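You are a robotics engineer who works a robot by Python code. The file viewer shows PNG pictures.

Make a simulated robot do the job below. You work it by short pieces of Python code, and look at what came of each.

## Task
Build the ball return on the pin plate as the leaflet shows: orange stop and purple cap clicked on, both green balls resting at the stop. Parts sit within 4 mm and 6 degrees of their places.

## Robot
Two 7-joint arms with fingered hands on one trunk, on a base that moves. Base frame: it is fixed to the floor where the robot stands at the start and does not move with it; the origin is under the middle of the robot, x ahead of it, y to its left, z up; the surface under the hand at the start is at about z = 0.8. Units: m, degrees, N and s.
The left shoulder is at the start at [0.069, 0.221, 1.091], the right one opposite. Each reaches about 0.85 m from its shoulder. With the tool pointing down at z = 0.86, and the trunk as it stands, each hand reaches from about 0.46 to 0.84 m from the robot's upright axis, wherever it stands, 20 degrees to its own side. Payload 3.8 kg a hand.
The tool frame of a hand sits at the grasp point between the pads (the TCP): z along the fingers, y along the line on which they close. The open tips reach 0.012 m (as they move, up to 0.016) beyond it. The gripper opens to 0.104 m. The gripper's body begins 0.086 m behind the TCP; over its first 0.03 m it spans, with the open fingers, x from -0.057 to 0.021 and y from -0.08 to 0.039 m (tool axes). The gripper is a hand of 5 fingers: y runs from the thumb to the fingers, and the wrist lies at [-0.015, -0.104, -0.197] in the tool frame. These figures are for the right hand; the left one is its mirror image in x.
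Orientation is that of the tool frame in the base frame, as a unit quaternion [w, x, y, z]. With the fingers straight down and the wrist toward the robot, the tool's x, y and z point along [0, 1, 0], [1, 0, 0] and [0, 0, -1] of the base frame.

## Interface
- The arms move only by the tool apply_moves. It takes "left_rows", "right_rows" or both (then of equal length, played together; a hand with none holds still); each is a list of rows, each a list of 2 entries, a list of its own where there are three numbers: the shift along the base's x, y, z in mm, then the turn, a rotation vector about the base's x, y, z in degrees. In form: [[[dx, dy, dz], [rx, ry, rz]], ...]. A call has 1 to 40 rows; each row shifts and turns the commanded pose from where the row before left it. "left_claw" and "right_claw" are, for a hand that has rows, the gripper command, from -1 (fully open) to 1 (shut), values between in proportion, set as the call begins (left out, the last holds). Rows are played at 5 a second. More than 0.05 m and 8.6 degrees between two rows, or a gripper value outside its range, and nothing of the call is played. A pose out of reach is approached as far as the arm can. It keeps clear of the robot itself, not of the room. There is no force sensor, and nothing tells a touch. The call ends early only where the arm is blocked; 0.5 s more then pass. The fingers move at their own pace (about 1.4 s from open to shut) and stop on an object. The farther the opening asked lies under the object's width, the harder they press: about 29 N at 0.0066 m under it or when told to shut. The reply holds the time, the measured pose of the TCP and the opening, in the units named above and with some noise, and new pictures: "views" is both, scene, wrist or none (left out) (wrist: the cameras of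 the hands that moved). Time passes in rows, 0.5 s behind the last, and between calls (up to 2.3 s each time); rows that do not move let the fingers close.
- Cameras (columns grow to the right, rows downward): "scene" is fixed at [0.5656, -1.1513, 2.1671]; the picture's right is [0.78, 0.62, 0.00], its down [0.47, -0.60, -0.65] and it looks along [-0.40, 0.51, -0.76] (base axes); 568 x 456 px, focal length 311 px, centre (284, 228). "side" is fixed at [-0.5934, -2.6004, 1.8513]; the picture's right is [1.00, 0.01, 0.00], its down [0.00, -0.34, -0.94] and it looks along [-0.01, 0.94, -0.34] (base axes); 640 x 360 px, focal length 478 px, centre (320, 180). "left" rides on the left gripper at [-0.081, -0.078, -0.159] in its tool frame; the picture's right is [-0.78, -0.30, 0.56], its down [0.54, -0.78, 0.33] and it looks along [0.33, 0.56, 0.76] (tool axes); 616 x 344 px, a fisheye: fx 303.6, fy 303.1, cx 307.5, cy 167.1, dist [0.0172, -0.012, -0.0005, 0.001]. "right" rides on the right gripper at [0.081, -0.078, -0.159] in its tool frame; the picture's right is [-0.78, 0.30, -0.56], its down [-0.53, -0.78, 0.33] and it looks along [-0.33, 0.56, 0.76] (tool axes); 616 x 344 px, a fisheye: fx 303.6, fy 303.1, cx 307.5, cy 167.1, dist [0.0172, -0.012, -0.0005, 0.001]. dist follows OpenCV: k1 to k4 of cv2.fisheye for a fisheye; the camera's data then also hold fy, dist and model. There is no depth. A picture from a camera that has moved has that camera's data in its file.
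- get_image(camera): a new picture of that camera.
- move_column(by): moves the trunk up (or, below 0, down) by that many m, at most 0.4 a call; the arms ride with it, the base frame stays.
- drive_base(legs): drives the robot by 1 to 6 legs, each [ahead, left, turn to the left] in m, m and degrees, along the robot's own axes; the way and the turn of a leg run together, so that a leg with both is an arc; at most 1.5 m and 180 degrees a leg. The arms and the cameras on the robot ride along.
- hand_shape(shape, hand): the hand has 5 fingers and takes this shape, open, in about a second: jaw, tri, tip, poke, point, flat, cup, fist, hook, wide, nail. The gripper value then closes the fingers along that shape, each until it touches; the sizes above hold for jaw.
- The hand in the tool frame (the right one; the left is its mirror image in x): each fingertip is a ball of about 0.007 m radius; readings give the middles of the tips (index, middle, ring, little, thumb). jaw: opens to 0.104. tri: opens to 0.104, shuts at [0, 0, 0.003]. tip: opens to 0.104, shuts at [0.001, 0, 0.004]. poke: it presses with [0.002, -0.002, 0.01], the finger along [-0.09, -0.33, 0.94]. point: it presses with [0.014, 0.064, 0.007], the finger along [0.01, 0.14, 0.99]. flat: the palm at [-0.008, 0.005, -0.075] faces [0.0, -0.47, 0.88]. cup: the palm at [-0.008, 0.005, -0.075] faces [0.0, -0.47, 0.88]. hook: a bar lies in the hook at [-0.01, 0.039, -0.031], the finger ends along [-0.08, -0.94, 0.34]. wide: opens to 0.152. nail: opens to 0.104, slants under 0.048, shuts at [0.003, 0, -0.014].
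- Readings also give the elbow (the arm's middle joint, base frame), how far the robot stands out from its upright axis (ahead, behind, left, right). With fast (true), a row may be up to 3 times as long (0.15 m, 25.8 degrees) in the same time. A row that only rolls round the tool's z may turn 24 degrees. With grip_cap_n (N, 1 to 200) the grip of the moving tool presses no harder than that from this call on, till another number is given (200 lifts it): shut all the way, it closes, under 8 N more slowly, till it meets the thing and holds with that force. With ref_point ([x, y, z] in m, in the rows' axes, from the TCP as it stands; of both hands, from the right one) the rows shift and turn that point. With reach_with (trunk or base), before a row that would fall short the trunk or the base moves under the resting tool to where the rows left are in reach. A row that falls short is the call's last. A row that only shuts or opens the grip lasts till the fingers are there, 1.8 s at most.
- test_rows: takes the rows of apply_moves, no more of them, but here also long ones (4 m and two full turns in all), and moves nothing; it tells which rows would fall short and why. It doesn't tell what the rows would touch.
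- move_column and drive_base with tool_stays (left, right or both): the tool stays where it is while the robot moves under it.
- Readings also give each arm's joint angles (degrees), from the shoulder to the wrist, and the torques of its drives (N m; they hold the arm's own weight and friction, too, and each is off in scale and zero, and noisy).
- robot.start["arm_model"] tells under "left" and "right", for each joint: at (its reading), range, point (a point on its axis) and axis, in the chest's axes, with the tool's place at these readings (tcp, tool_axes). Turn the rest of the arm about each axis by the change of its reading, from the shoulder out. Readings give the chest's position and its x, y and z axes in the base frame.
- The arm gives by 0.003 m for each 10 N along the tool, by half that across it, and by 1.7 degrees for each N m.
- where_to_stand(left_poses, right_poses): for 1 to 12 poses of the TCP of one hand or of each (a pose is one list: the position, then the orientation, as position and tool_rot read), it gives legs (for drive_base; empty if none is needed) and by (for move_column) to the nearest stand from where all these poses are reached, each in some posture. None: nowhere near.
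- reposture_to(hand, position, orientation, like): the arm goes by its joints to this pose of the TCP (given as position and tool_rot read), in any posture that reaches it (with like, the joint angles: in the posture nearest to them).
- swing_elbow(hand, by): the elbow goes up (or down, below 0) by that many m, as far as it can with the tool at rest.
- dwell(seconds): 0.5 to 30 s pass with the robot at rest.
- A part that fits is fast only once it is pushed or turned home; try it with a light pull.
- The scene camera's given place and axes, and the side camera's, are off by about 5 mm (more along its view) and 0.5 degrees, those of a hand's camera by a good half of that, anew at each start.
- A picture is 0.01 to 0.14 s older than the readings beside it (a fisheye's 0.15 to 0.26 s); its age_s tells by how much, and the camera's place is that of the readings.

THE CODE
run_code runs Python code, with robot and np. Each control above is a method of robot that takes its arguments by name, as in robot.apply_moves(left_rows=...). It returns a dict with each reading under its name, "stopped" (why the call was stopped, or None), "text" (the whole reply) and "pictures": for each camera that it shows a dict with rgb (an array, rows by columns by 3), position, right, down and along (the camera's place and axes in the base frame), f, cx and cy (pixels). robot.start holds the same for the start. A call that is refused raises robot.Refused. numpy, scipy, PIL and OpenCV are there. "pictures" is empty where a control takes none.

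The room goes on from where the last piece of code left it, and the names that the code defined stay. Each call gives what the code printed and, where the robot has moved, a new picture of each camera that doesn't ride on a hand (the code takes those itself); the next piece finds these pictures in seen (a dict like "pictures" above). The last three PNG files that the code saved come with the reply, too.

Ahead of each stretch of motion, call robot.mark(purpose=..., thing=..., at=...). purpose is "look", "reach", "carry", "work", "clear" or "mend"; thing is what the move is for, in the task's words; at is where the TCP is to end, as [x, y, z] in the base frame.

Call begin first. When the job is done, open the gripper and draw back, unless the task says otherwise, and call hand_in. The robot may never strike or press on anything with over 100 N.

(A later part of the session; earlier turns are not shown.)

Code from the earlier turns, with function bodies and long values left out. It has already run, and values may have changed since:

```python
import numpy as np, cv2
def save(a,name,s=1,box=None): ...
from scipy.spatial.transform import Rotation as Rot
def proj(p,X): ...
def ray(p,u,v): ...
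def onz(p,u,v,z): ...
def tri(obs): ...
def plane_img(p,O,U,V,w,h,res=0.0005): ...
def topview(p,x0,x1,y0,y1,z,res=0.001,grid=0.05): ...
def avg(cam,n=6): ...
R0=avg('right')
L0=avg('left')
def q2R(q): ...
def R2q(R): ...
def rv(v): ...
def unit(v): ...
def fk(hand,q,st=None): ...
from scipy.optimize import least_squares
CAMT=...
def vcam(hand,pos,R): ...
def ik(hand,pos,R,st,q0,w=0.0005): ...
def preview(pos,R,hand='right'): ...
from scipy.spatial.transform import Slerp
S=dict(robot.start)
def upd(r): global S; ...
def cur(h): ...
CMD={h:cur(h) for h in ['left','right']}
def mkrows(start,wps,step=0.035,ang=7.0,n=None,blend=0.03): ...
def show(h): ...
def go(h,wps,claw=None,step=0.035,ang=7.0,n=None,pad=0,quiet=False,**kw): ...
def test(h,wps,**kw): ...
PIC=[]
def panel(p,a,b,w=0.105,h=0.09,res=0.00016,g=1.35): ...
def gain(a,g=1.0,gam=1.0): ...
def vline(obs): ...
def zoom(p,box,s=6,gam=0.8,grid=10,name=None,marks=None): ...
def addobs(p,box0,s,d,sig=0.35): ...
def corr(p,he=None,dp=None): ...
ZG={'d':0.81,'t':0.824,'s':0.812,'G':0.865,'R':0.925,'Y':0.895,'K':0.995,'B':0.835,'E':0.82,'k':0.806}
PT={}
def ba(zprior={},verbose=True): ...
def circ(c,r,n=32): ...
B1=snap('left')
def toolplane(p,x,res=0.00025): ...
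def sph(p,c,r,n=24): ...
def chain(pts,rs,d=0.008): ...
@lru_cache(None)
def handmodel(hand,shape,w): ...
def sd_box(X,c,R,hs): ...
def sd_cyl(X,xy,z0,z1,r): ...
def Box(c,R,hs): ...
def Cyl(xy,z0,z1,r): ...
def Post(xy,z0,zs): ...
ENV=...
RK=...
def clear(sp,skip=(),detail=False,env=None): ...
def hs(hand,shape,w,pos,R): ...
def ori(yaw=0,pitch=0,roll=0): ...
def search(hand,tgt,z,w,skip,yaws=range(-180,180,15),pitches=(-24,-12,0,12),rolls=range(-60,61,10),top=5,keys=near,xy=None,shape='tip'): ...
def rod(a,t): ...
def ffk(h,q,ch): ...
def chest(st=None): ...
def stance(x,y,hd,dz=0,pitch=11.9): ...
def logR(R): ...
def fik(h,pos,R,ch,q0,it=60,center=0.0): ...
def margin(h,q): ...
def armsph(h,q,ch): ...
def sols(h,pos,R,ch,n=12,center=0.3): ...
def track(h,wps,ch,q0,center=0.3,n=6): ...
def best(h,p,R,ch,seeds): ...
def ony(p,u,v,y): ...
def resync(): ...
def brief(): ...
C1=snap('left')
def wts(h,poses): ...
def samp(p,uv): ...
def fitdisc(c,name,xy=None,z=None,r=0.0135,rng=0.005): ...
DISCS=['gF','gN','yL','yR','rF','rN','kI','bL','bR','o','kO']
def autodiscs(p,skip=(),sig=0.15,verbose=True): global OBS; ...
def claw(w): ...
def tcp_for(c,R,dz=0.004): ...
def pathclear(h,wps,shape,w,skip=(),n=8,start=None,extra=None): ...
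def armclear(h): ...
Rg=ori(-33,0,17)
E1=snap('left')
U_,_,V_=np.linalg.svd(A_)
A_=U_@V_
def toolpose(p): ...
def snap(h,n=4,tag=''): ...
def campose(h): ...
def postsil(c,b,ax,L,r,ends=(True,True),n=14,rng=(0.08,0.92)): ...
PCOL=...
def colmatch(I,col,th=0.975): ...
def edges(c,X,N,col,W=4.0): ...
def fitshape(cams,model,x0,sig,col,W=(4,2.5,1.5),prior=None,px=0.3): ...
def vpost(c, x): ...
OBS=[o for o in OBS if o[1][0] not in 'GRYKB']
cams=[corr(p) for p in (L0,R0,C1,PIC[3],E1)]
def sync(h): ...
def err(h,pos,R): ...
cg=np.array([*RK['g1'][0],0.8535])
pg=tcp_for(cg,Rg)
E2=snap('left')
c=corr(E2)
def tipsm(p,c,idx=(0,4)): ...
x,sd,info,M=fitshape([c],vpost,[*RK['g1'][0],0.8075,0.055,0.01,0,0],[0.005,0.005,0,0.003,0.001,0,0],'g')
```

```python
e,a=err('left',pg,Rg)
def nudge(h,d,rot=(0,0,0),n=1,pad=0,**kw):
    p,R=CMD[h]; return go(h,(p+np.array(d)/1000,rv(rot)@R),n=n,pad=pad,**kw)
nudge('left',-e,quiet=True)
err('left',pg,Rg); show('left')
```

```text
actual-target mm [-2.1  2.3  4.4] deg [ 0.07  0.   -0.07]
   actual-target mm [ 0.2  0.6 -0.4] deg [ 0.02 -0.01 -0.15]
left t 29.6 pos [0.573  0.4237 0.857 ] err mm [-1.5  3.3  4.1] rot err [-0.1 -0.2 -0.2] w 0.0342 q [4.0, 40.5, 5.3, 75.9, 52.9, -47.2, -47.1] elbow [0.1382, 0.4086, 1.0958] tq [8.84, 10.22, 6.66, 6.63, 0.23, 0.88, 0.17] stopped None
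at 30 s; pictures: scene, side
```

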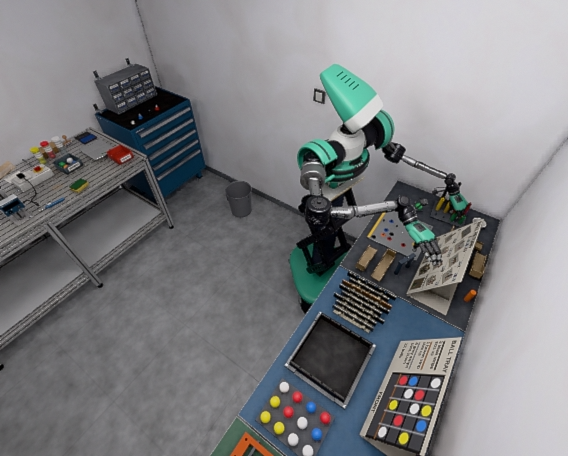

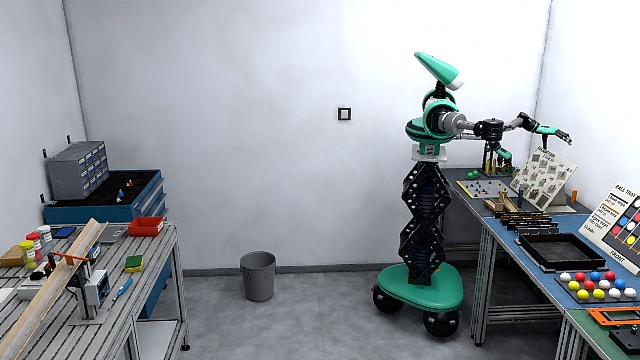

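```python
sync('left')
def grip(h,cl,**kw):
    r=upd(robot.apply_moves(**{h+'_rows':[[[0,0,0],[0,0,0]]],h+'_claw':cl},**kw)); print('grip',S[h+'_grip_width'],np.array(S[h+'_fingertips']).round(4).tolist(),r['stopped']); return r
grip('left',1,grip_cap_n=12)
err('left',pg,Rg)
E3=snap('left')
robot.mark(purpose='carry',thing='green post',at=[0.4274,0.2433,0.858])
go('left',(pg+[0,0,0.035],Rg),step=0.012)
print(S['left_fingertips'])
E4=snap('left')
def heldpost(p,L,c0,col,ax=None,fixmid=True,verbose=True,r=0.01):
    """fit post held in pinch. c0: guess of base (world). returns base, axis in world"""
    c=corr(p); x,sd,info,M=fitshape([c],vpost,[*c0,L,r,0,0],[0.003,0.003,0.003,0.0,0.0004,0.05,0.05],col)
    if verbose: print((x*1000).round(1),(sd*1000).round(1),info)
    return x
for p,z in((E3,0),(E4,0.035)):
    x=heldpost(p,0.055,[*RK['g1'][0],0.8075+z],'g'); print('base in tool',(p['R'].T@(x[:3]-p['tcp'])*1000).round(1))
a=[zoom(corr(p),(250,150,410,290),4,gam=0.7,marks=tipsm(p,corr(p))) for p in(E3,E4)]
save(np.hstack(a),'a.png')
```

```text
grip 0.017 [[-0.0012, 0.0131, 0.0043], [0.0088, -0.003, -0.0533], [0.0243, -0.008, -0.062], [0.0363, -0.0077, -0.0678], [-0.0001, -0.0165, 0.0023]] None
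   actual-target mm [-0.   0.4 -0.9] deg [-0.06 -0.01 -0.12]
left t 32.8 pos [0.5729 0.4235 0.8917] err mm [ 0.5  0.9 -0.6] rot err [-0.1 -0.2 -0.2] w 0.017 q [2.5, 42.8, 7.1, 81.6, 52.4, -51.1, -43.0] elbow [0.133, 0.4177, 1.1062] tq [9.18, 10.82, 6.22, 6.14, 0.32, 0.77, 0.08] stopped None
[[-0.0012, 0.0131, 0.0043], [0.0085, -0.0017, -0.0579], [0.0248, -0.004, -0.0656], [0.0371, -0.0048, -0.0708], [0.0003, -0.0163, 0.0026]]
[573.2 425.  807.   55.    9.9  24.    9.6] [ 1.4  0.6  1.9  0.   0.1 32.3 12.4] (31, 29, 0.13)
base in tool [-12.4  -0.4  47.9]
[572.8 425.3 842.2  55.    9.6  36.1   4.4] [ 1.5  0.7  2.   0.   0.1 34.8 13. ] (25, 20, 0.08)
base in tool [-12.4  -0.5  47.7]
at 33 s; pictures: scene, side, a.png
```

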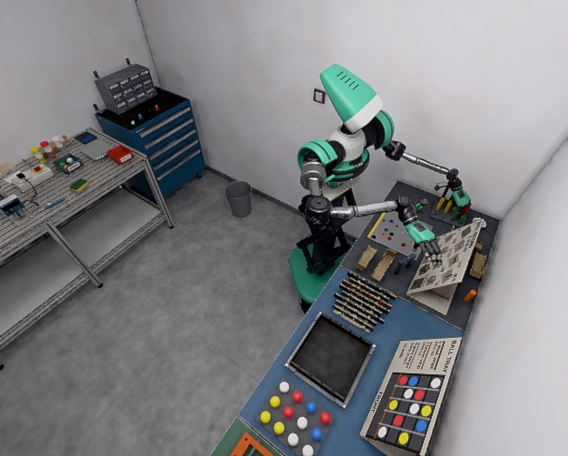

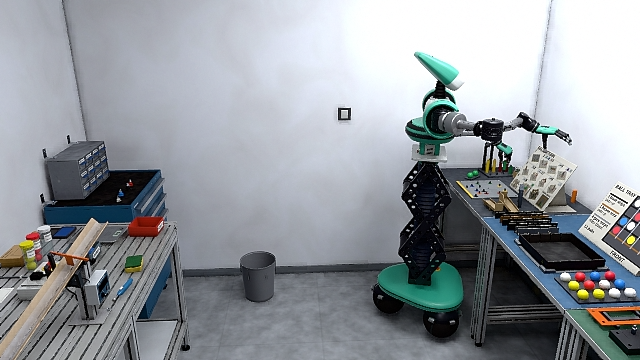

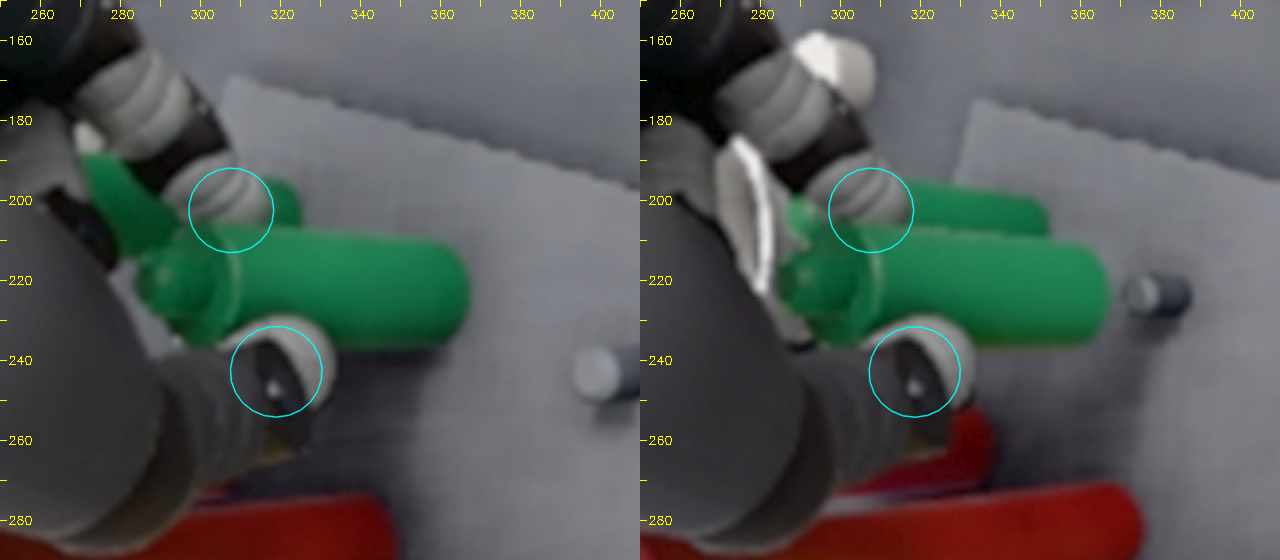

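```python
held=dict(b=np.array([-0.0124,-0.0004,0.0478]),ax=Rg.T@[0,0,1.],L=0.055,col='g')
ZP=0.8088
def heldsph(hd,r=0.01): return np.array([[*(hd['b']+hd['ax']*t),r] for t in np.arange(r,hd['L'],0.01)])
def place_pose(xy,z,R,hd=None): hd=hd or held; return np.array([xy[0],xy[1],z])-R@hd['b']
del ENV['g1']
Rp=Rg
ph=place_pose(PT['gF'],ZP+0.012+0.008,Rp)
wps=[(CMD['left'][0]+[-0.03,-0.04,0.012],Rp),(ph+[0.008,0.01,0.022],Rp),(ph,Rp)]
print(pathclear('left',wps,'tip',0.02,extra=heldsph(held)))
for q,ok in track('left',wps,chest(),S['left_joint angles']): print(q.round(),ok,clear(armsph('left',q,chest()),detail=3))
test('left',wps)
go('left',wps,step=0.03)
err('left',ph,Rp)
F1=snap('left'); autodiscs(F1)
def postvs(p,hd,xy,name='a.png',box=(230,120,470,330),extra=[]):
    c=corr(p); b=p['tcp']+p['R']@hd['b']; ax=p['R']@hd['ax']
    x,sd,info,M=fitshape([c],vpost,[*b,hd['L'],hd.get('r',0.01),ax[0]/ax[2],ax[1]/ax[2]],[0.0015,0.0015,0.0007,0.0,0.0004,0.03,0.03],hd['col'])
    print('fit',(x*1000).round(1),(sd*1000).round(1),info,'\n   shift in hand',((x[:3]-b)*1000).round(1),' base-target mm',((x[:2]-xy)*1000).round(1))
    if name: zoom(c,box,4.5,name=name,gam=0.75,marks=[circ(x[:3],x[4]),circ([*xy,ZP],0.0134)]+extra)
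    return x
x=postvs(F1,held,PT['gF'],extra=[circ([*PT['gF'],ZP+0.012],0.0045)])
```

```text
{'plate': 19.8, 'bench': 28.8, 'g2': 30.5, 'r1': 32.1, 'y2': 34.1}
[ -6.  43.   8.  95.  47. -53. -32.] True {'wallL': np.float64(76.0), 'k1': np.float64(93.3), 'k2': np.float64(115.3)}
[-24.  32.   4. 124.  21. -58. -12.] True {'wallL': np.float64(97.9), 'ball2': np.float64(222.7), 'k1': np.float64(235.5)}
[-24.  32.   1. 122.  18. -54.  -9.] True {'wallL': np.float64(99.0), 'ball2': np.float64(204.0), 'ball1': np.float64(221.4)}
9 every row is in reach
left fingertips at the last pose, as now bent (base frame): [[0.435, 0.235, 0.873], [0.418, 0.235, 0.935], [0.423, 0.248, 0.947], [0.428, 0.257, 0.955], [0.411, 0.252, 0.874]]
left t 35.3 pos [0.4248 0.2386 0.8787] err mm [ 0.1 -3.2  0.6] rot err [0.1 0.  0.4] w 0.017 q [-24.0, 26.3, 2.5, 122.7, 16.5, -56.3, -13.9] elbow [0.0051, 0.3703, 1.0652] tq [3.72, 3.82, 4.45, 7.92, 0.05, 0.91, 0.11] stopped None
   actual-target mm [-1.1 -4.1 -0.3] deg [-0.04  0.02  0.46]
{'gF': ([-2.4, -1.1], 13.3, 30), 'gN': ([-1.7, -0.9], 13.3, 48), 'yL': ([-2.7, -0.8], 13.2, 42), 'yR': ([-2.9, -0.2], 13.2, 42), 'rF': ([-2.5, 0.2], 13.2, 41), 'rN': ([-1.8, 0.3], 13.2, 40), 'kI': ([-1.8, 0.1], 13.3, 48), 'bL': ([-1.4, -0.5], 13.3, 48), 'bR': ([-1.4, 0.0], 13.3, 48), 'o': ([-1.6, 0.4], 13.2, 33)}
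fit [424.  239.9 828.7  55.    9.8  24.1   4.5] [ 0.5  0.3  0.7  0.   0.1 14.6  7.1] (30, 27, 0.12) 
   shift in hand [-0.4  0.2  0.2]  base-target mm [-1.5 -4. ]
at 35 s; pictures: scene, side, a.png
```

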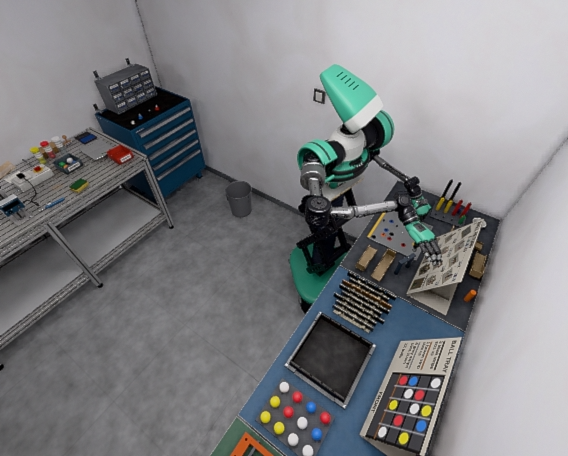

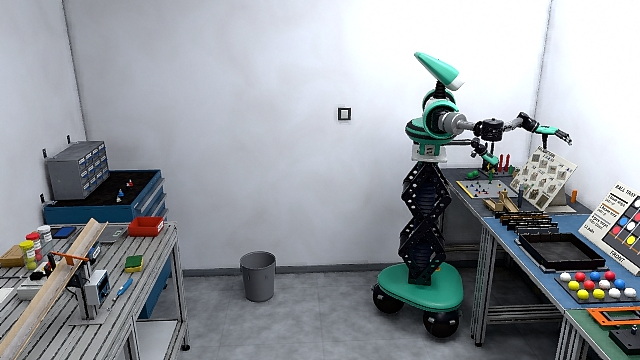

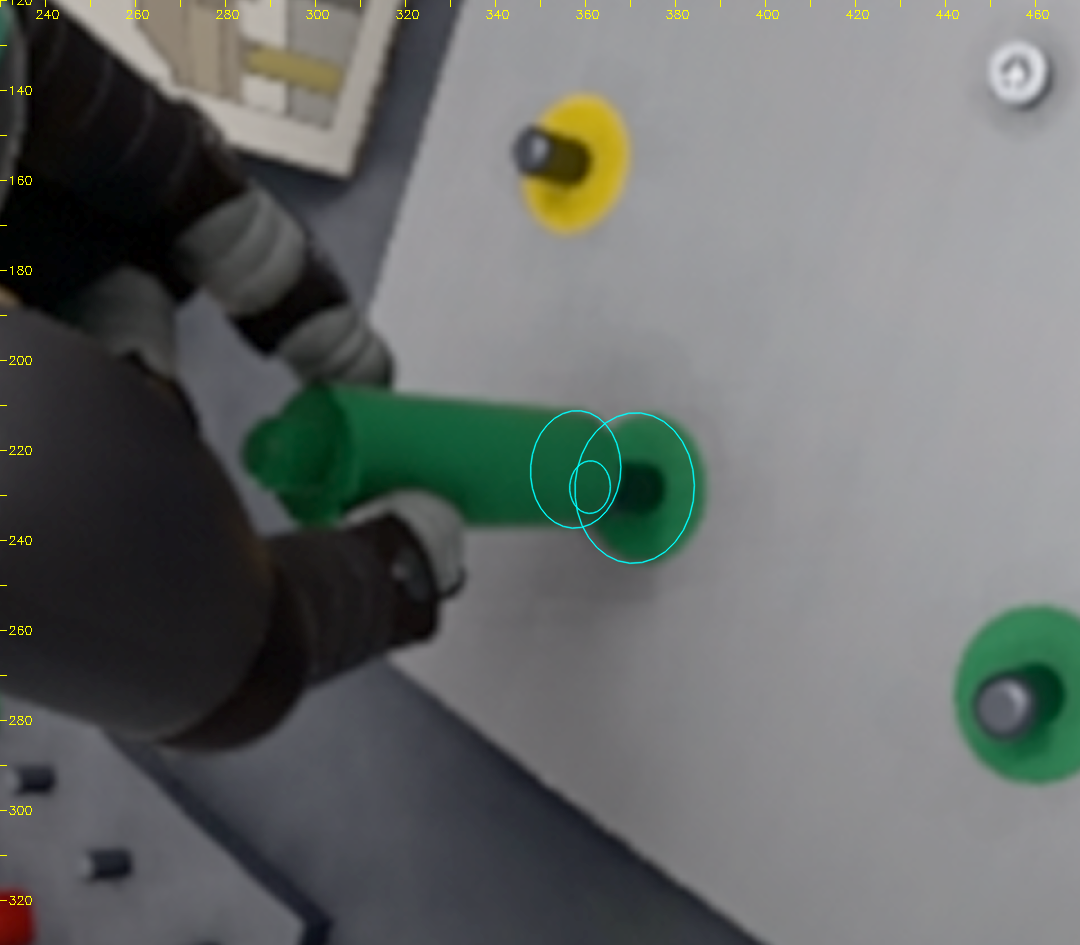

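```python
F2=snap('left'); print(F2['position']-F1['position']); autodiscs(F2)
OBS=[o for o in OBS if o[0] is not F1]
addobs(E2,(220,120),4.5,{'k_c2':(407,210),'E_e2':(819,538),'E_e1':(1120,652)},0.4)
s=ba(zprior={'d':(0.808,5)})
for p in [R0,L0,B1,PIC[3],C1,E1,E2,F2]: print(p.get('dp',np.zeros(6)).round(2))
autodiscs(F2)
for k in DISCS: print(k,PT[k].round(4))
for k,p in(('E1',E1),('E2',E2)):
    c=corr(p); print(k,[(o[1],(proj(c,[*PT[o[1].split('_')[1]+('' if o[1][0] in 'dt' else o[1][0])],ZG[o[1][0]]])-[o[2],o[3]]).round(1)) for o in OBS if o[0] is p])
```

```text
[0. 0. 0.]
{'gF': ([-2.4, -1.1], 13.3, 29), 'gN': ([-1.7, -0.9], 13.3, 48), 'yL': ([-2.7, -0.8], 13.2, 42), 'yR': ([-2.9, -0.2], 13.2, 42), 'rF': ([-2.5, 0.2], 13.2, 41), 'rN': ([-1.8, 0.3], 13.2, 40), 'kI': ([-1.8, 0.1], 13.3, 48), 'bL': ([-1.4, -0.5], 13.3, 48), 'bR': ([-1.4, 0.0], 13.3, 48), 'o': ([-1.6, 0.4], 13.2, 33)}
rms 0.37 HE L [ 1.25  2.17  2.97 -0.15  0.07  0.2 ] R [ 0.03  0.49 -3.14 -0.13 -0.1  -0.01] sd [1.43 1.46 2.24 0.14 0.1  0.13 1.77 1.71 2.55 0.19 0.21 0.18]
{'E': (np.float64(0.82), np.float64(2.7)), 'd': (np.float64(0.8079), np.float64(2.2)), 'k': (np.float64(0.8097), np.float64(2.5)), 's': (np.float64(0.8109), np.float64(2.3)), 't': (np.float64(0.8202), np.float64(2.2))}
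[ 0.    0.03 -0.1  -0.02 -0.02 -0.  ]
[ 0.15 -0.03  0.02  0.01  0.02  0.01]
[ 0.08 -0.02 -0.04  0.02  0.03  0.01]
[-0.07  0.04 -0.03 -0.01 -0.03 -0.01]
[ 0.04  0.05 -0.15 -0.02  0.02 -0.  ]
[ 0.07  0.15  0.02 -0.   -0.02  0.07]
[ 0.35 -0.07  0.41  0.    0.07 -0.01]
[-0.66 -0.   -0.09 -0.03 -0.09 -0.03]
{'gF': ([-0.1, -0.0], 13.4, 29), 'gN': ([-0.0, -0.0], 13.4, 48), 'yL': ([-0.1, -0.0], 13.3, 42), 'yR': ([-0.1, -0.0], 13.3, 41), 'rF': ([-0.0, 0.0], 13.3, 41), 'rN': ([0.0, -0.0], 13.3, 40), 'kI': ([-0.0, 0.0], 13.4, 48), 'bL': ([0.0, -0.0], 13.4, 48), 'bR': ([0.0, -0.0], 13.4, 48), 'o': ([-0.0, 0.0], 13.3, 33)}
gF [0.4254 0.2444]
gN [0.345  0.2386]
yL [0.4691 0.1971]
yR [0.4747 0.117 ]
rF [0.4275 0.0733]
rN [0.3473 0.0675]
kI [0.3425 0.1054]
bL [0.2978 0.1948]
bR [0.3036 0.1147]
o [0.3067 0.0721]
kO [0.278  0.0195]
E1 [('d_yL', array([0., 0.])), ('s_FL', array([-0. ,  0.1])), ('d_cFL', array([-0.3, -0.2])), ('k_c1', array([-0. , -0.2])), ('k_c2', array([-0.1, -0. ])), ('E_e2', array([-0.1, -0.1])), ('E_e1', array([0.3, 0.2]))]
E2 [('k_c2', array([0.2, 0.1])), ('E_e2', array([0.2, 0.1])), ('E_e1', array([-0.3, -0.1]))]
at 35 s; pictures: none, as the robot has not moved
```

```python
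def truetool(p):
    c=corr(p,he=np.zeros(6)); c['hand']=p['hand']; return toolpose(c)
E3['dp']=E2['dp']
c=corr(E3); t,R=truetool(E3)
x,sd,info,M=fitshape([c],vpost,[*RK['g1'][0],0.809,0.055,0.01,0,0],[0.003,0.003,0,0,0.0004,0.005,0.005],'g'); print((x*1000).round(1),info)
b=R.T@(x[:3]-t); ax=R.T@unit([x[5],x[6],1]); print('base in tool',(b*1000).round(1),'axis at pinch',((b+ax*(0.0034-b[2])/ax[2])*1000).round(1),'tips mid',(E3['tips'][[0,4]].mean(0)*1000).round(1))
t,R=truetool(F2); print('base now',t+R@b,'target',PT['gF'],ZG['d'],'tilt',R@ax)
print(((t+R@b)[:2]-PT['gF'])*1000)
```

```text
[571.9 424.5 809.   55.    9.7   0.4  -0.6] (31, 29, 0.11)
base in tool [-12.5  -1.3  45. ] axis at pinch [ 0.2 -1.3  3.4] tips mid [-0.6 -1.7  3.3]
base now [0.4236585  0.2399172  0.83191697] target [0.42543975 0.24439835] 0.8079173607621584 tilt [-0.00146962 -0.00200205  0.99999692]
[-1.78125353 -4.48114772]
at 35 s; pictures: none, as the robot has not moved
```

```python
held['b']=b; held['ax']=ax
def pnp(p,verbose=False,skip=()):
    """per-picture correction from plate rings, map fixed"""
    p['dp']=np.zeros(6); ob=[]
    for it in range(2):
        c=corr(p); ob=[]
        for n in DISCS:
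            if n in skip: continue
            uv=proj(c,[*PT[n],ZG['d']])
            if not(2<uv[0]<614 and 2<uv[1]<342): continue
            f=fitdisc(c,n)
            if f is not None: ob.append((n,proj(c,[*f[0],ZG['d']]),0.15 if f[2]>36 else 0.35))
        if not ob: break
        X=np.array([[*PT[o[0]],ZG['d']] for o in ob]); uv=np.array([o[1] for o in ob]); sg=np.array([o[2] for o in ob])[:,None]
        s=least_squares(lambda d:np.r_[((proj(corr(p,dp=d),X)-uv)/sg).ravel(),d/[0.7,0.7,0.7,0.12,0.12,0.12]],p['dp'],loss='soft_l1',f_scale=1.5); p['dp']=s.x
    if verbose: print('   pnp',[o[0] for o in ob],p['dp'].round(2),'res',np.round(np.sqrt(np.mean(s.fun**2)),2) if ob else None)
    return ob
def look(h,n=3,verbose=True,skip=()):
    p=snap(h,n); pnp(p,verbose,skip); return p
def footoff(p,xy,hd=None):
    hd=hd or held; t,R=truetool(p); f=t+R@hd['b']; a=R@hd['ax']; d=np.r_[f[:2]-xy,f[2]-ZG['d']]*1000
    print('   foot-target mm',d.round(1),'tilt deg',np.degrees(a[:2]).round(1)); return d
d=footoff(F2,PT['gF'])
nudge('left',[-d[0],-d[1],15.5-d[2]],n=2,quiet=True)
F3=look('left'); d=footoff(F3,PT['gF'])
```

```text
foot-target mm [-1.8 -4.5 24. ] tilt deg [-0.1 -0.1]
   pnp ['gF', 'gN', 'yL', 'yR', 'rF', 'rN', 'kI', 'bL', 'bR', 'o'] [ 0.27 -1.46 -0.44 -0.04  0.13 -0.1 ] res 0.54
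   foot-target mm [-0.7 -0.2 14.3] tilt deg [-0.  -0.1]
at 36 s; pictures: scene, side
```

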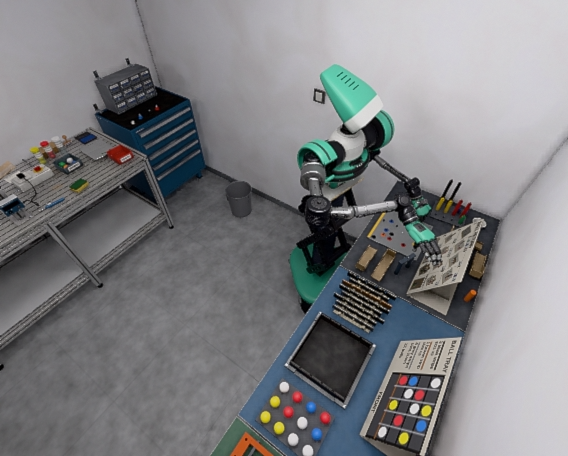

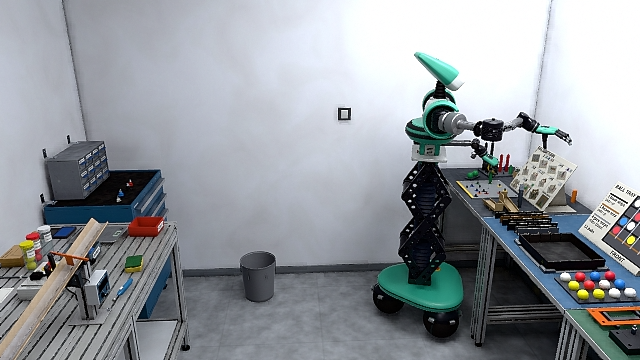

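```python
F4=look('left'); d=footoff(F4,PT['gF'])
z0=campose('left')[0]; tq0=np.array(S['left_joint torques'])
robot.mark(purpose='carry',thing='green post',at=(z0-[0,0,d[2]/1000]).tolist())
nudge('left',[-d[0],-d[1],-7],n=3,pad=1,quiet=True)
print('moved',((campose('left')[0]-z0)*1000).round(1),'dtq',(np.array(S['left_joint torques'])-tq0).round(2))
F5=look('left'); d=footoff(F5,PT['gF']); x=postvs(F5,held,PT['gF'])
```

```text
pnp ['gF', 'gN', 'yL', 'yR', 'rF', 'rN', 'kI', 'bL', 'bR', 'o'] [ 0.25 -1.46 -0.43 -0.04  0.13 -0.1 ] res 0.54
   foot-target mm [-0.7 -0.2 14.3] tilt deg [-0.  -0.1]
moved [ 1.4  1.9 -7.3] dtq [-0.13 -0.18  0.21  0.   -0.26 -0.15 -0.04]
   pnp ['gF', 'gN', 'yL', 'yR', 'rF', 'rN', 'kI', 'bL', 'bR', 'o'] [ 0.86 -0.38  0.29  0.01 -0.05 -0.03] res 0.4
   foot-target mm [1.  2.6 6.4] tilt deg [ 0.  -0.1]
fit [426.1 244.7 814.7  55.    9.5 -25.9  35.7] [ 1.3  0.7  0.8  0.   0.1 31.4 16.1] (26, 24, 0.15) 
   shift in hand [-0.3 -3.  -0.3]  base-target mm [0.7 0.3]
at 37 s; pictures: scene, side, a.png
```

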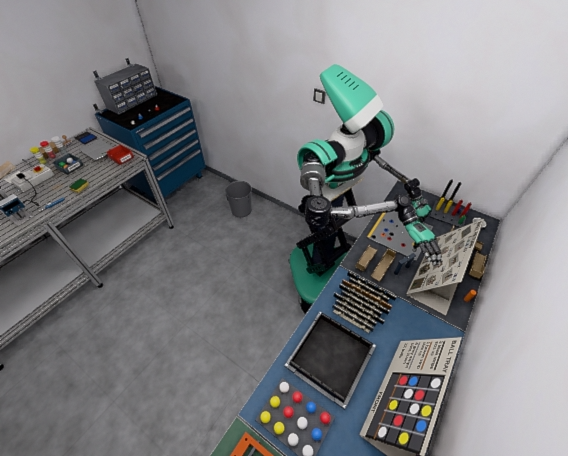

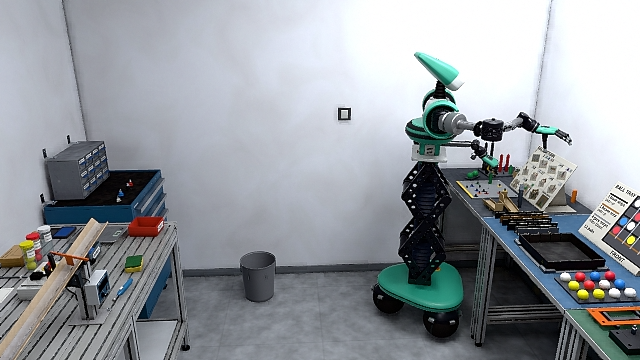

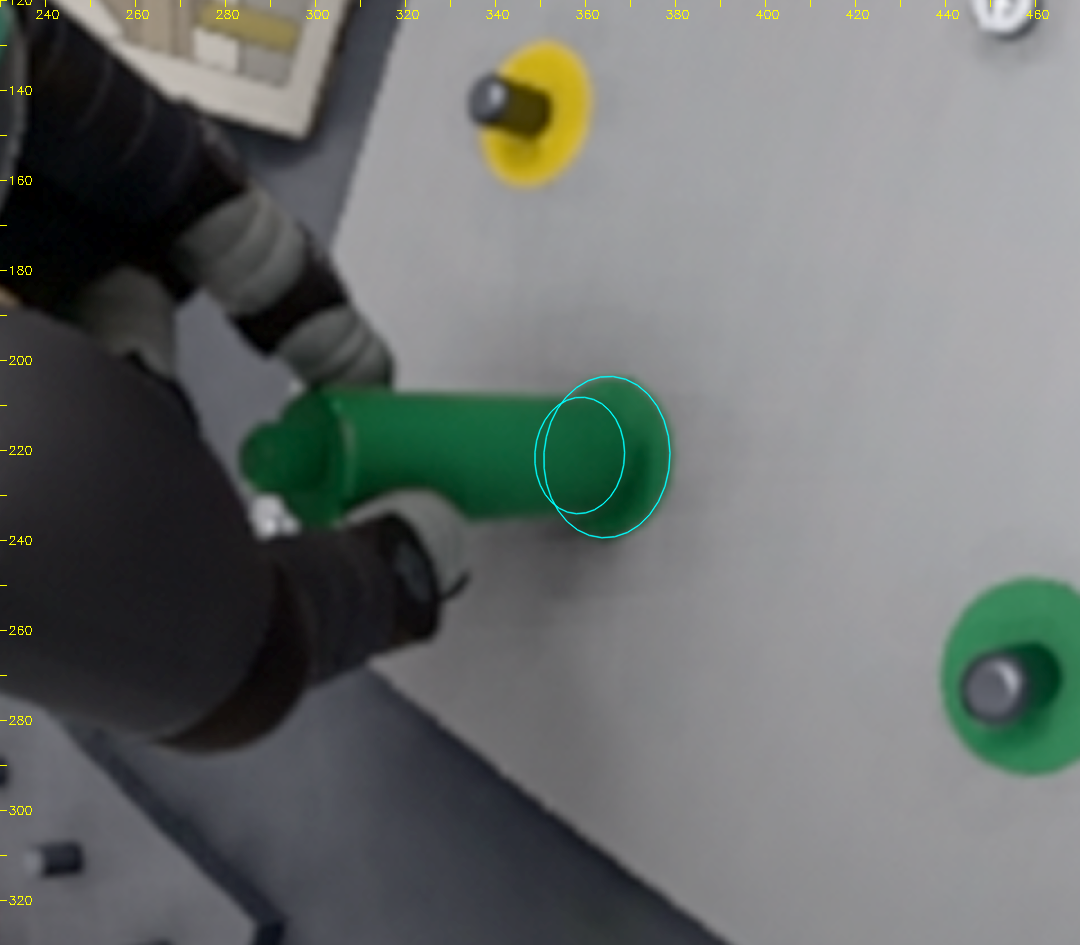

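```python
z0=campose('left')[0]; tq0=np.array(S['left_joint torques'])
nudge('left',[-1,-2.4,-7],n=3,pad=3,quiet=True)
print('moved',((campose('left')[0]-z0)*1000).round(1),'dtq',(np.array(S['left_joint torques'])-tq0).round(2))
F6=look('left'); d=footoff(F6,PT['gF']); x=postvs(F6,held,PT['gF']); print(S['left_fingertips'])
```

```text
moved [-0.  -3.4 -5.4] dtq [-1.1  -0.54 -0.75 -1.06  0.32 -0.35  0.13]
   pnp ['gF', 'gN', 'yL', 'yR', 'rF', 'rN', 'kI', 'bL', 'bR', 'o'] [ 2.18  0.6  -0.67 -0.03 -0.01 -0.03] res 0.74
   foot-target mm [-0.9 -0.4  0.4] tilt deg [-0.  -0.2]
fit [420.3 242.1 809.2  55.    9.2  14.    0.8] [ 0.6  0.3  0.8  0.   0.1 16.9  9.3] (30, 22, 0.22) 
   shift in hand [-6.2 -2.1 -0.4]  base-target mm [-5.1 -2.3]
[[-0.0012, 0.0131, 0.0043], [0.0085, -0.0017, -0.0579], [0.0248, -0.004, -0.0656], [0.0371, -0.0048, -0.0708], [-0.0003, -0.0161, 0.0025]]
at 39 s; pictures: scene, side, a.png
```

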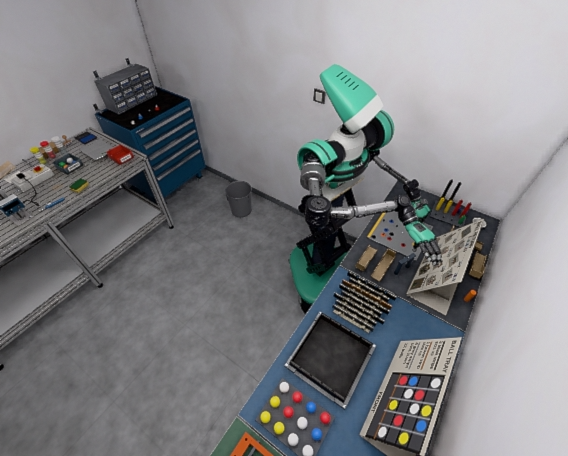

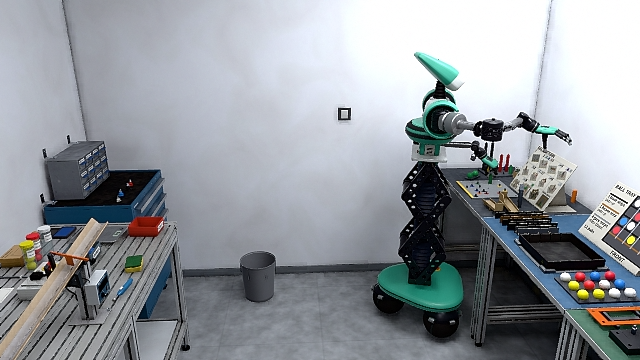

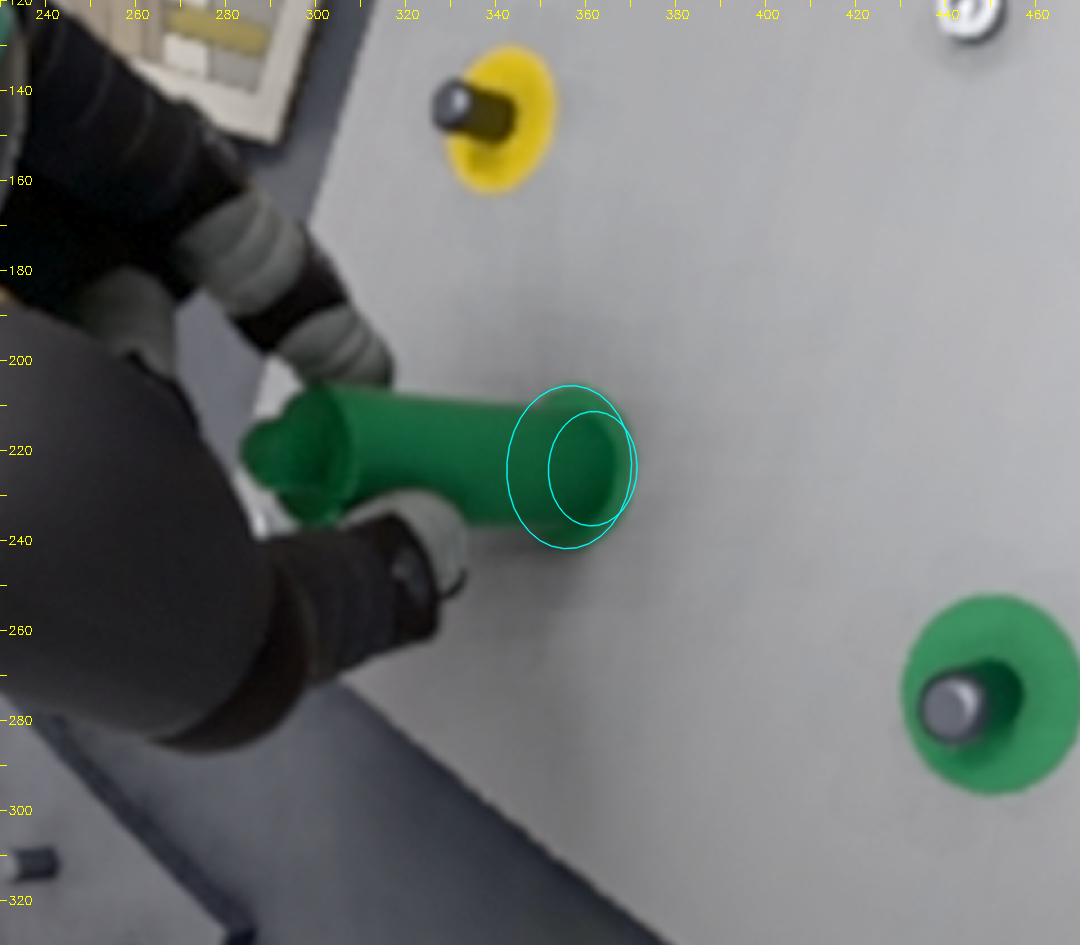

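```python
def mkrows(start,wps,step=0.035,ang=7.0,n=None,smooth=True):
    """wps: (pos,R[,step]); rounded corners, eased ends"""
    P=[np.array(start[0],float)]+[np.array(w[0],float) for w in wps]; Rs=[start[1]]+[w[1] for w in wps]; T=[0]
    for i in range(1,len(P)):
        a=np.degrees(Rot.from_matrix(Rs[i]@Rs[i-1].T).magnitude()); st=wps[i-1][2] if len(wps[i-1])>2 else step
        T.append(T[-1]+max(np.linalg.norm(P[i]-P[i-1])/st,a/ang,1e-3))
    T=np.array(T); sl=Slerp(T,Rot.from_matrix(np.array(Rs))); P=np.array(P)
    N=n or max(1,int(np.ceil(T[-1]-0.05))); ts=np.minimum(np.arange(N+1)/N*T[-1],T[-1])
    PP=np.array([np.interp(ts,T,P[:,k]) for k in range(3)]).T; Q=sl(ts).as_quat()
    for i in range(1,len(Q)):
        if Q[i]@Q[i-1]<0: Q[i]*=-1
    Z=np.c_[PP,Q]
    if smooth and n is None and N>=2:
        Z=np.vstack([Z[:1],Z[:1],Z,Z[-1:],Z[-1:]]); Z=0.25*Z[:-2]+0.5*Z[1:-1]+0.25*Z[2:]
    RR=Rot.from_quat(Z[:,3:])
    return [[((Z[i,:3]-Z[i-1,:3])*1000).tolist(),np.degrees((RR[i]*RR[i-1].inv()).as_rotvec()).tolist()] for i in range(1,len(Z))]
def plan(h,wps,shape,w,skip=(),extra=None):
    print('hand',pathclear(h,wps,shape,w,skip=skip,extra=extra))
    for q,ok in track(h,wps,chest(),S[h+'_joint angles']): print('  ',q.round(),ok,{k:float(v) for k,v in clear(armsph(h,q,chest()),detail=2).items()})
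    rows=mkrows(CMD[h],wps); r=robot.test_rows(**{h+'_rows':rows[:40]}); print(len(rows),r['text'].split('\n')[0]); return 'every row is in reach' in r['text']
ENV['pgF']=Post(PT['gF'],ZP,ZP+0.055)
robot.mark(purpose='clear',thing='green post',at=(CMD['left'][0]+[0,0,0.05]).tolist())
grip('left',claw(0.034))
G0=look('left')
CMD['left']=(truetool(F6)[0]+[0,0,-0.001],truetool(F6)[1])
Rg=ori(-22,0,20); cg=np.array([*RK['g2'][0],0.8545]); pg=tcp_for(cg,Rg)
wps=[(CMD['left'][0]+[0,0,0.05],CMD['left'][1],0.025),(pg+[-0.02,-0.02,0.065],Rg),(pg+[0,0,0.035],Rg,0.02)]
if plan('left',wps,'tip',0.034,skip=['pgF']):
    robot.mark(purpose='reach',thing='green post',at=pg.tolist())
    go('left',wps,pad=3)
    err('left',pg+[0,0,0.035],Rg)
    G1=snap('left'); c=corr(G1)
    x,sd,info,M=fitshape([c],vpost,[*RK['g2'][0],0.809,0.055,0.01,0,0],[0.003,0.003,0,0.002,0.0004,0.005,0.005],'g'); print((x*1000).round(1),info)
    save(np.hstack([zoom(corr(G0),(250,150,410,290),4,gam=0.7),zoom(c,(250,150,410,290),4,gam=0.7,marks=[circ(x[:3],0.01)])]),'a.png')
```

```text
grip 0.0349 [[0.0004, 0.0235, 0.0039], [0.0078, -0.0037, -0.0475], [0.0257, -0.0066, -0.0563], [0.0367, -0.0085, -0.0633], [0.0001, -0.0247, 0.0034]] None
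   pnp ['gF', 'gN', 'yL', 'yR', 'rF', 'rN', 'kI', 'bL', 'bR', 'o'] [ 2.19  0.61 -0.53 -0.02  0.01 -0.03] res 0.73
hand {'g2': 18.0, 'r2': 28.2, 'r1': 28.5, 'plate': 40.1, 'bench': 49.1}
   [-24.  30.   3. 126.  19. -59. -11.] True {'wallL': 104.6, 'pgF': 215.2}
   [  8.  42.   2.  85.  35. -54. -21.] True {'wallL': 93.4, 'k1': 108.8}
   [ 14.  41.  -2.  73.  38. -48. -27.] True {'k2': 75.9, 'k1': 76.6}
13 every row is in reach
left t 43.7 pos [0.6172 0.4315 0.8941] err mm [-1.   2.   0.8] rot err [-0.2 -0.1 -0.4] w 0.0349 q [13.7, 38.0, 3.5, 73.7, 36.4, -50.4, -31.6] elbow [0.1738, 0.3911, 1.0979] tq [11.53, 8.62, 5.65, 6.76, 0.22, 1.01, 0.06] stopped None
   actual-target mm [0.1 0.4 1. ] deg [-0.3  -0.03 -0.5 ]
[618.3 430.1 809.   55.2   9.6   4.4 -10.4] (41, 36, 0.18)
at 44 s; pictures: scene, side, a.png
```

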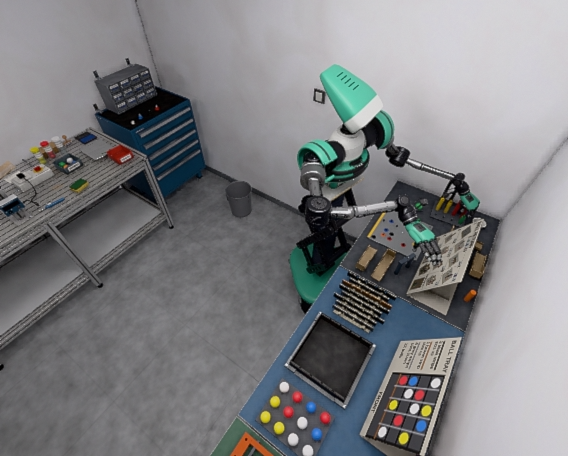

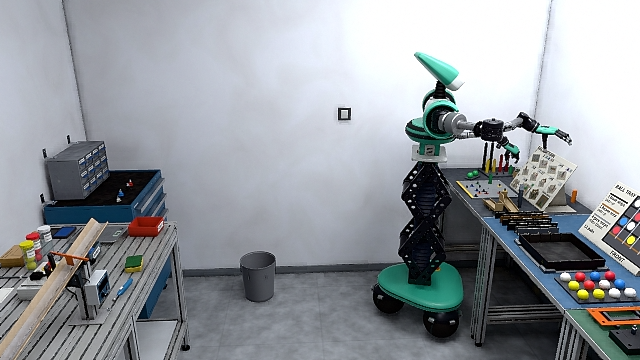

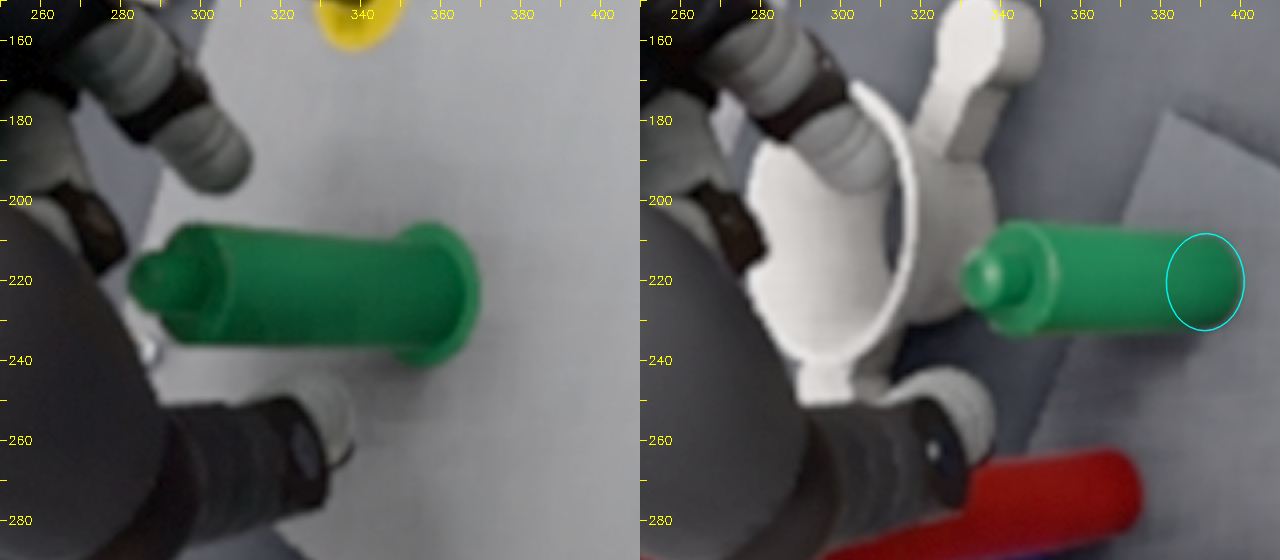

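```python
def approach_from(p,contact,R,h='left',step=0.015,pad=2):
    """move relative so that the pinch point lands on 'contact' as seen from picture p"""
    t,Rn=truetool(p); tgt=tcp_for(contact,R,0.0035); cp,cR=CMD[h]
    return go(h,(cp+(tgt-t),R@Rn.T@cR),step=step,pad=pad,quiet=True)
def inhand(p,xy,z0,L,col,r=0.01,tilt=0.008,ends=None):
    c=corr(p); t,R=truetool(p)
    x,sd,info,M=fitshape([c],vpost,[*xy,z0,L,r,0,0],[0.003,0.003,0,0,0.0004,tilt,tilt],col)
    b=R.T@(x[:3]-t); ax=R.T@unit([x[5],x[6],1]); mid=p['tips'][[0,4]].mean(0)
    print('   fit',(x*1000).round(1),info,'foot in tool',(b*1000).round(1),'axis-pinch mm',((b+ax*((mid-b)@ax)-mid)*1000).round(1))
    return dict(b=b,ax=ax,L=L,col=col,r=r)
approach_from(G1,[x[0],x[1],0.854],Rg)
G2=snap('left'); _=inhand(G2,x[:2],0.809,0.055,'g')
grip('left',1)
G3=snap('left'); held=inhand(G3,x[:2],0.809,0.055,'g')
robot.mark(purpose='carry',thing='green post',at=[*PT['gN'],0.855])
nudge('left',[0,0,35],n=3,quiet=True)
G4=snap('left'); x=postvs(G4,held,PT['gN'],name=None)
save(np.hstack([zoom(corr(p),(250,150,410,290),4,gam=0.7) for p in(G3,G4)]),'a.png'); del ENV['g2']
Rp=ori(-50,0,0)@ori(0,0,0).T@ori(0,0,20)
ph=place_pose(PT['gN'],ZG['d']+0.018,Rp)
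wps=[(CMD['left'][0]+[-0.03,-0.04,0.025],CMD['left'][1]),(ph+[0.04,0.05,0.07],Rp),(ph+[0,0,0.02],Rp),(ph,Rp,0.012)]
plan('left',wps,'tip',0.02,extra=heldsph(held))
```

```text
fit [618.  429.7 809.   55.    9.6   0.7   6.6] (41, 39, 0.21) foot in tool [-16.4   1.   43.1] axis-pinch mm [-1.7  1.3 -0.7]
grip 0.016 [[-0.0007, 0.0117, 0.0043], [0.0078, -0.003, -0.0505], [0.0253, -0.0073, -0.058], [0.0359, -0.0085, -0.0643], [0.0, -0.0169, 0.0027]] None
   fit [616.7 430.2 809.   55.    9.8  -1.9  52.2] (36, 31, 0.17) foot in tool [-16.5  -0.4  43. ] axis-pinch mm [0.4 1.1 0.1]
fit [618.1 431.6 844.8  55.    9.4 -49.1  -2. ] [ 0.5  0.4  0.7  0.   0.1 15.6 11.6] (38, 33, 0.18) 
   shift in hand [ 0.3  0.6 -0.3]  base-target mm [273.1 193.1]
hand {'plate': 16.9, 'bench': 25.9, 'r2': 35.3, 'r1': 35.7, 'rack': 42.3}
   [  6.  39.   3.  89.  30. -56. -19.] True {'wallL': 102.0, 'k1': 119.0}
   [-34.  22.  24. 133.  44. -63. -49.] True {'wallL': 114.8, 'k1': 233.2}
   [-41.  14.  14. 134.  32. -55. -50.] True {'wallL': 149.7, 'ball2': 214.4}
   [-41.  14.  13. 131.  32. -51. -51.] True {'wallL': 149.0, 'ball2': 195.5}
15 every row is in reach
at 48 s; pictures: scene, side, a.png
```

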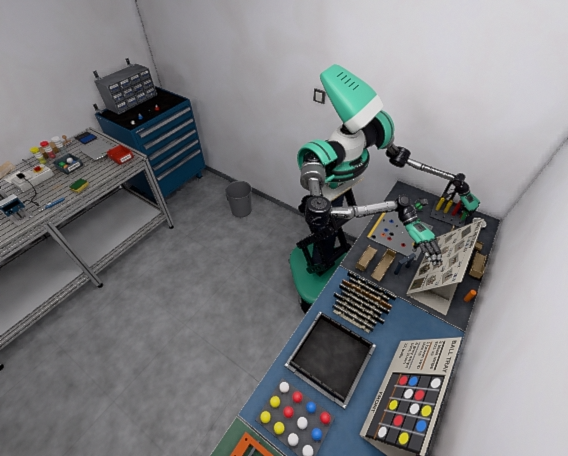

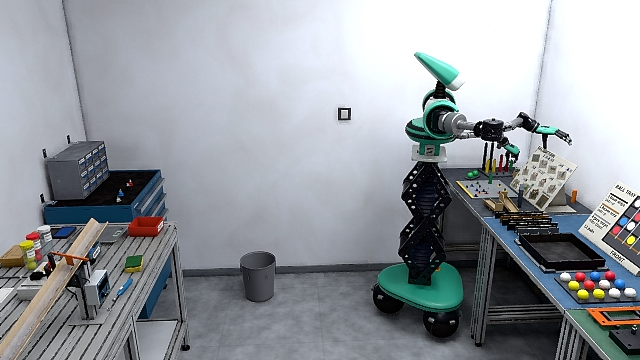

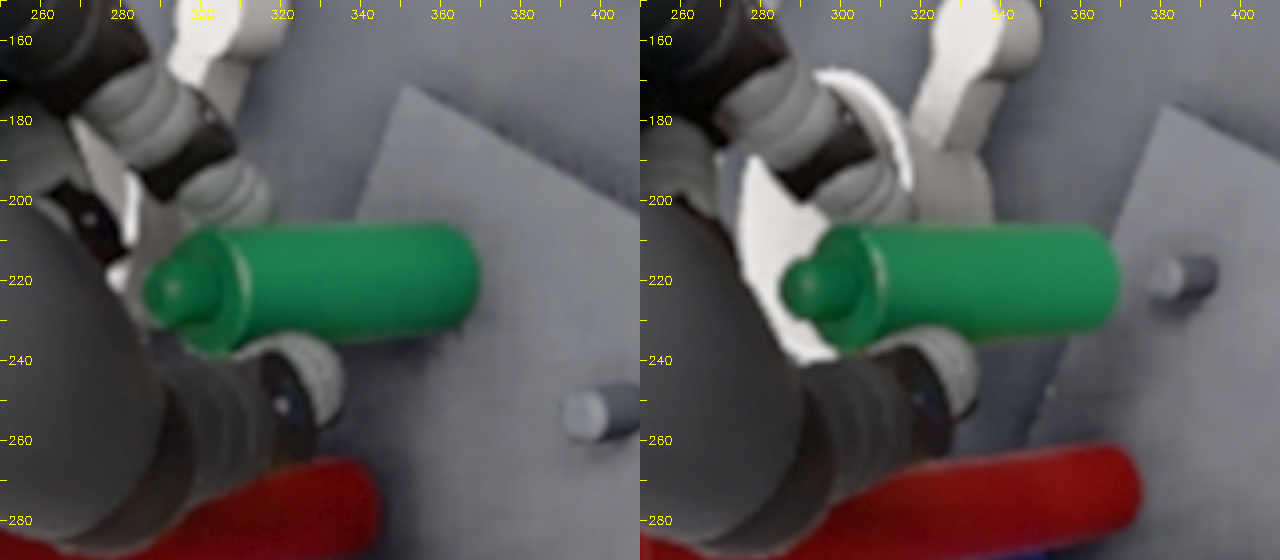

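```python
def refit(p,hd,sb=0.0008,sa=0.04,pin=0.0008,verbose=True,ends=(True,True),sbz=None):
    """held post in the tool frame: outline + passes through the pinch + prior foot"""
    c=corr(p); t,R=truetool(p); mid=p['tips'][[0,4]].mean(0); a0=hd['ax']; e1=unit(np.cross(a0,[0,1,0])); e2=np.cross(a0,e1); r=hd.get('r',0.01)
    def un(x): return hd['b']+(x[0]*e1+x[1]*e2+x[2]*a0)/1000, unit(a0+x[3]*e1/1000+x[4]*e2/1000), r+x[5]/1000
    def sil(x): b,a,rr=un(x); return postsil(c,t+R@b,R@a,hd['L'],rr,ends)
    x=np.zeros(6)
    for W in (5,3,1.5):
        e,n2,ok=edges(c,*sil(x),hd['col'],W)
        def f(x):
            b,a,rr=un(x); d=b+a*((mid-b)@a)-mid
            return np.r_[(((proj(c,sil(x)[0])-e)*n2).sum(1))[ok]/0.35,d/pin,x[:2]/1000/sb,x[2]/1000/(sbz or sb),x[3:5]/1000/sa,x[5]/0.4]
        s=least_squares(f,x,loss='soft_l1',f_scale=1.5); x=s.x
    b,a,rr=un(x); o=dict(hd); o['b']=b; o['ax']=a
    if verbose: print('   refit n',ok.sum(),'med px',np.median(np.abs(s.fun[:ok.sum()])*0.35).round(2),'foot',(b*1000).round(1),'change',x.round(1),'axis-pinch',((b+a*((mid-b)@a)-mid)*1000).round(1),'world tilt',np.degrees((R@a)[:2]).round(1))
    return o
def upright(R,hd):
    a=R@hd['ax']; v=np.cross(a,[0,0,1]); return Rot.from_rotvec(v/max(np.linalg.norm(v),1e-9)*np.arccos(np.clip(a[2],-1,1))).as_matrix()@R
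h0=inhand(G2,[0.618,0.4297],0.809,0.055,'g'); held=refit(G4,h0)
Rp=upright(rv([0,0,-28])@CMD['left'][1],held)
ph=place_pose(PT['gN'],ZG['d']+0.019,Rp)
wps=[(CMD['left'][0]+[-0.03,-0.04,0.025],CMD['left'][1]),(ph+[0.05,0.06,0.06],Rp),(ph+[0,0,0.02],Rp,0.025),(ph,Rp,0.012)]
if plan('left',wps,'tip',0.02,extra=heldsph(held)):
    go('left',wps,pad=5)
    F1=look('left'); held=refit(F1,held,sb=0.0005,sa=0.01,ends=(False,True)); d=footoff(F1,PT['gN'])
    def view(p,xy,name='a.png',box=(230,120,470,330),hd=None):
        hd=hd or held; c=corr(p); t,R=truetool(p); f=t+R@hd['b']
        return zoom(c,box,4.5,name=name,gam=0.75,marks=[circ(f,hd.get('r',0.01)),circ([*xy,ZG['d']],0.0134),circ([*xy,ZG['d']+0.012],0.0045)])
    view(F1,PT['gN'])
```

```text
fit [617.9 429.8 809.   55.    9.7   1.8   5.1] (41, 40, 0.2) foot in tool [-16.3   0.9  43.2] axis-pinch mm [-1.7  1.3 -0.6]
   refit n 39 med px 0.21 foot [-16.   -0.2  44. ] change [ 0.6  1.1 -0.6 -1.  26.  -0.6] axis-pinch [-0.6  1.1 -0.3] world tilt [-1.3  0.8]
hand {'plate': 17.9, 'bench': 26.9, 'r2': 35.3, 'r1': 35.7, 'rack': 41.6}
   [  6.  39.   3.  89.  30. -56. -19.] True {'wallL': 102.0, 'k1': 119.0}
   [-33.  26.  22. 130.  43. -62. -46.] True {'wallL': 102.2, 'k1': 220.8}
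   [-40.  16.  12. 135.  28. -56. -46.] True {'wallL': 141.7, 'ball2': 220.3}
   [-40.  16.  11. 132.  28. -53. -47.] True {'wallL': 142.4, 'ball2': 201.4}
15 every row is in reach
left t 51.9 pos [0.3445 0.2381 0.8762] err mm [-1.4  0.9  2.5] rot err [-0.  -0.1 -0. ] w 0.014 q [-42.6, 27.4, 8.4, 132.0, 26.9, -47.9, -34.6] elbow [-0.0665, 0.3901, 1.1068] tq [0.56, 3.39, 3.83, 7.79, 0.12, 0.86, 0.15] stopped None
   pnp ['gN', 'yL', 'yR', 'rF', 'rN', 'kI', 'bL', 'bR', 'o'] [ 1.49 -0.85  0.31 -0.02 -0.   -0.1 ] res 0.74
   refit n 25 med px 0.15 foot [-16.2  -0.1  44.1] change [-0.2 -0.1 -0.2 -4.3 -3.1 -0.3] axis-pinch [-0.7  1.2 -0.3] world tilt [-0.1 -0. ]
   foot-target mm [-1.8 -0.3 18.9] tilt deg [-0.1 -0. ]
at 52 s; pictures: scene, side, a.png
```

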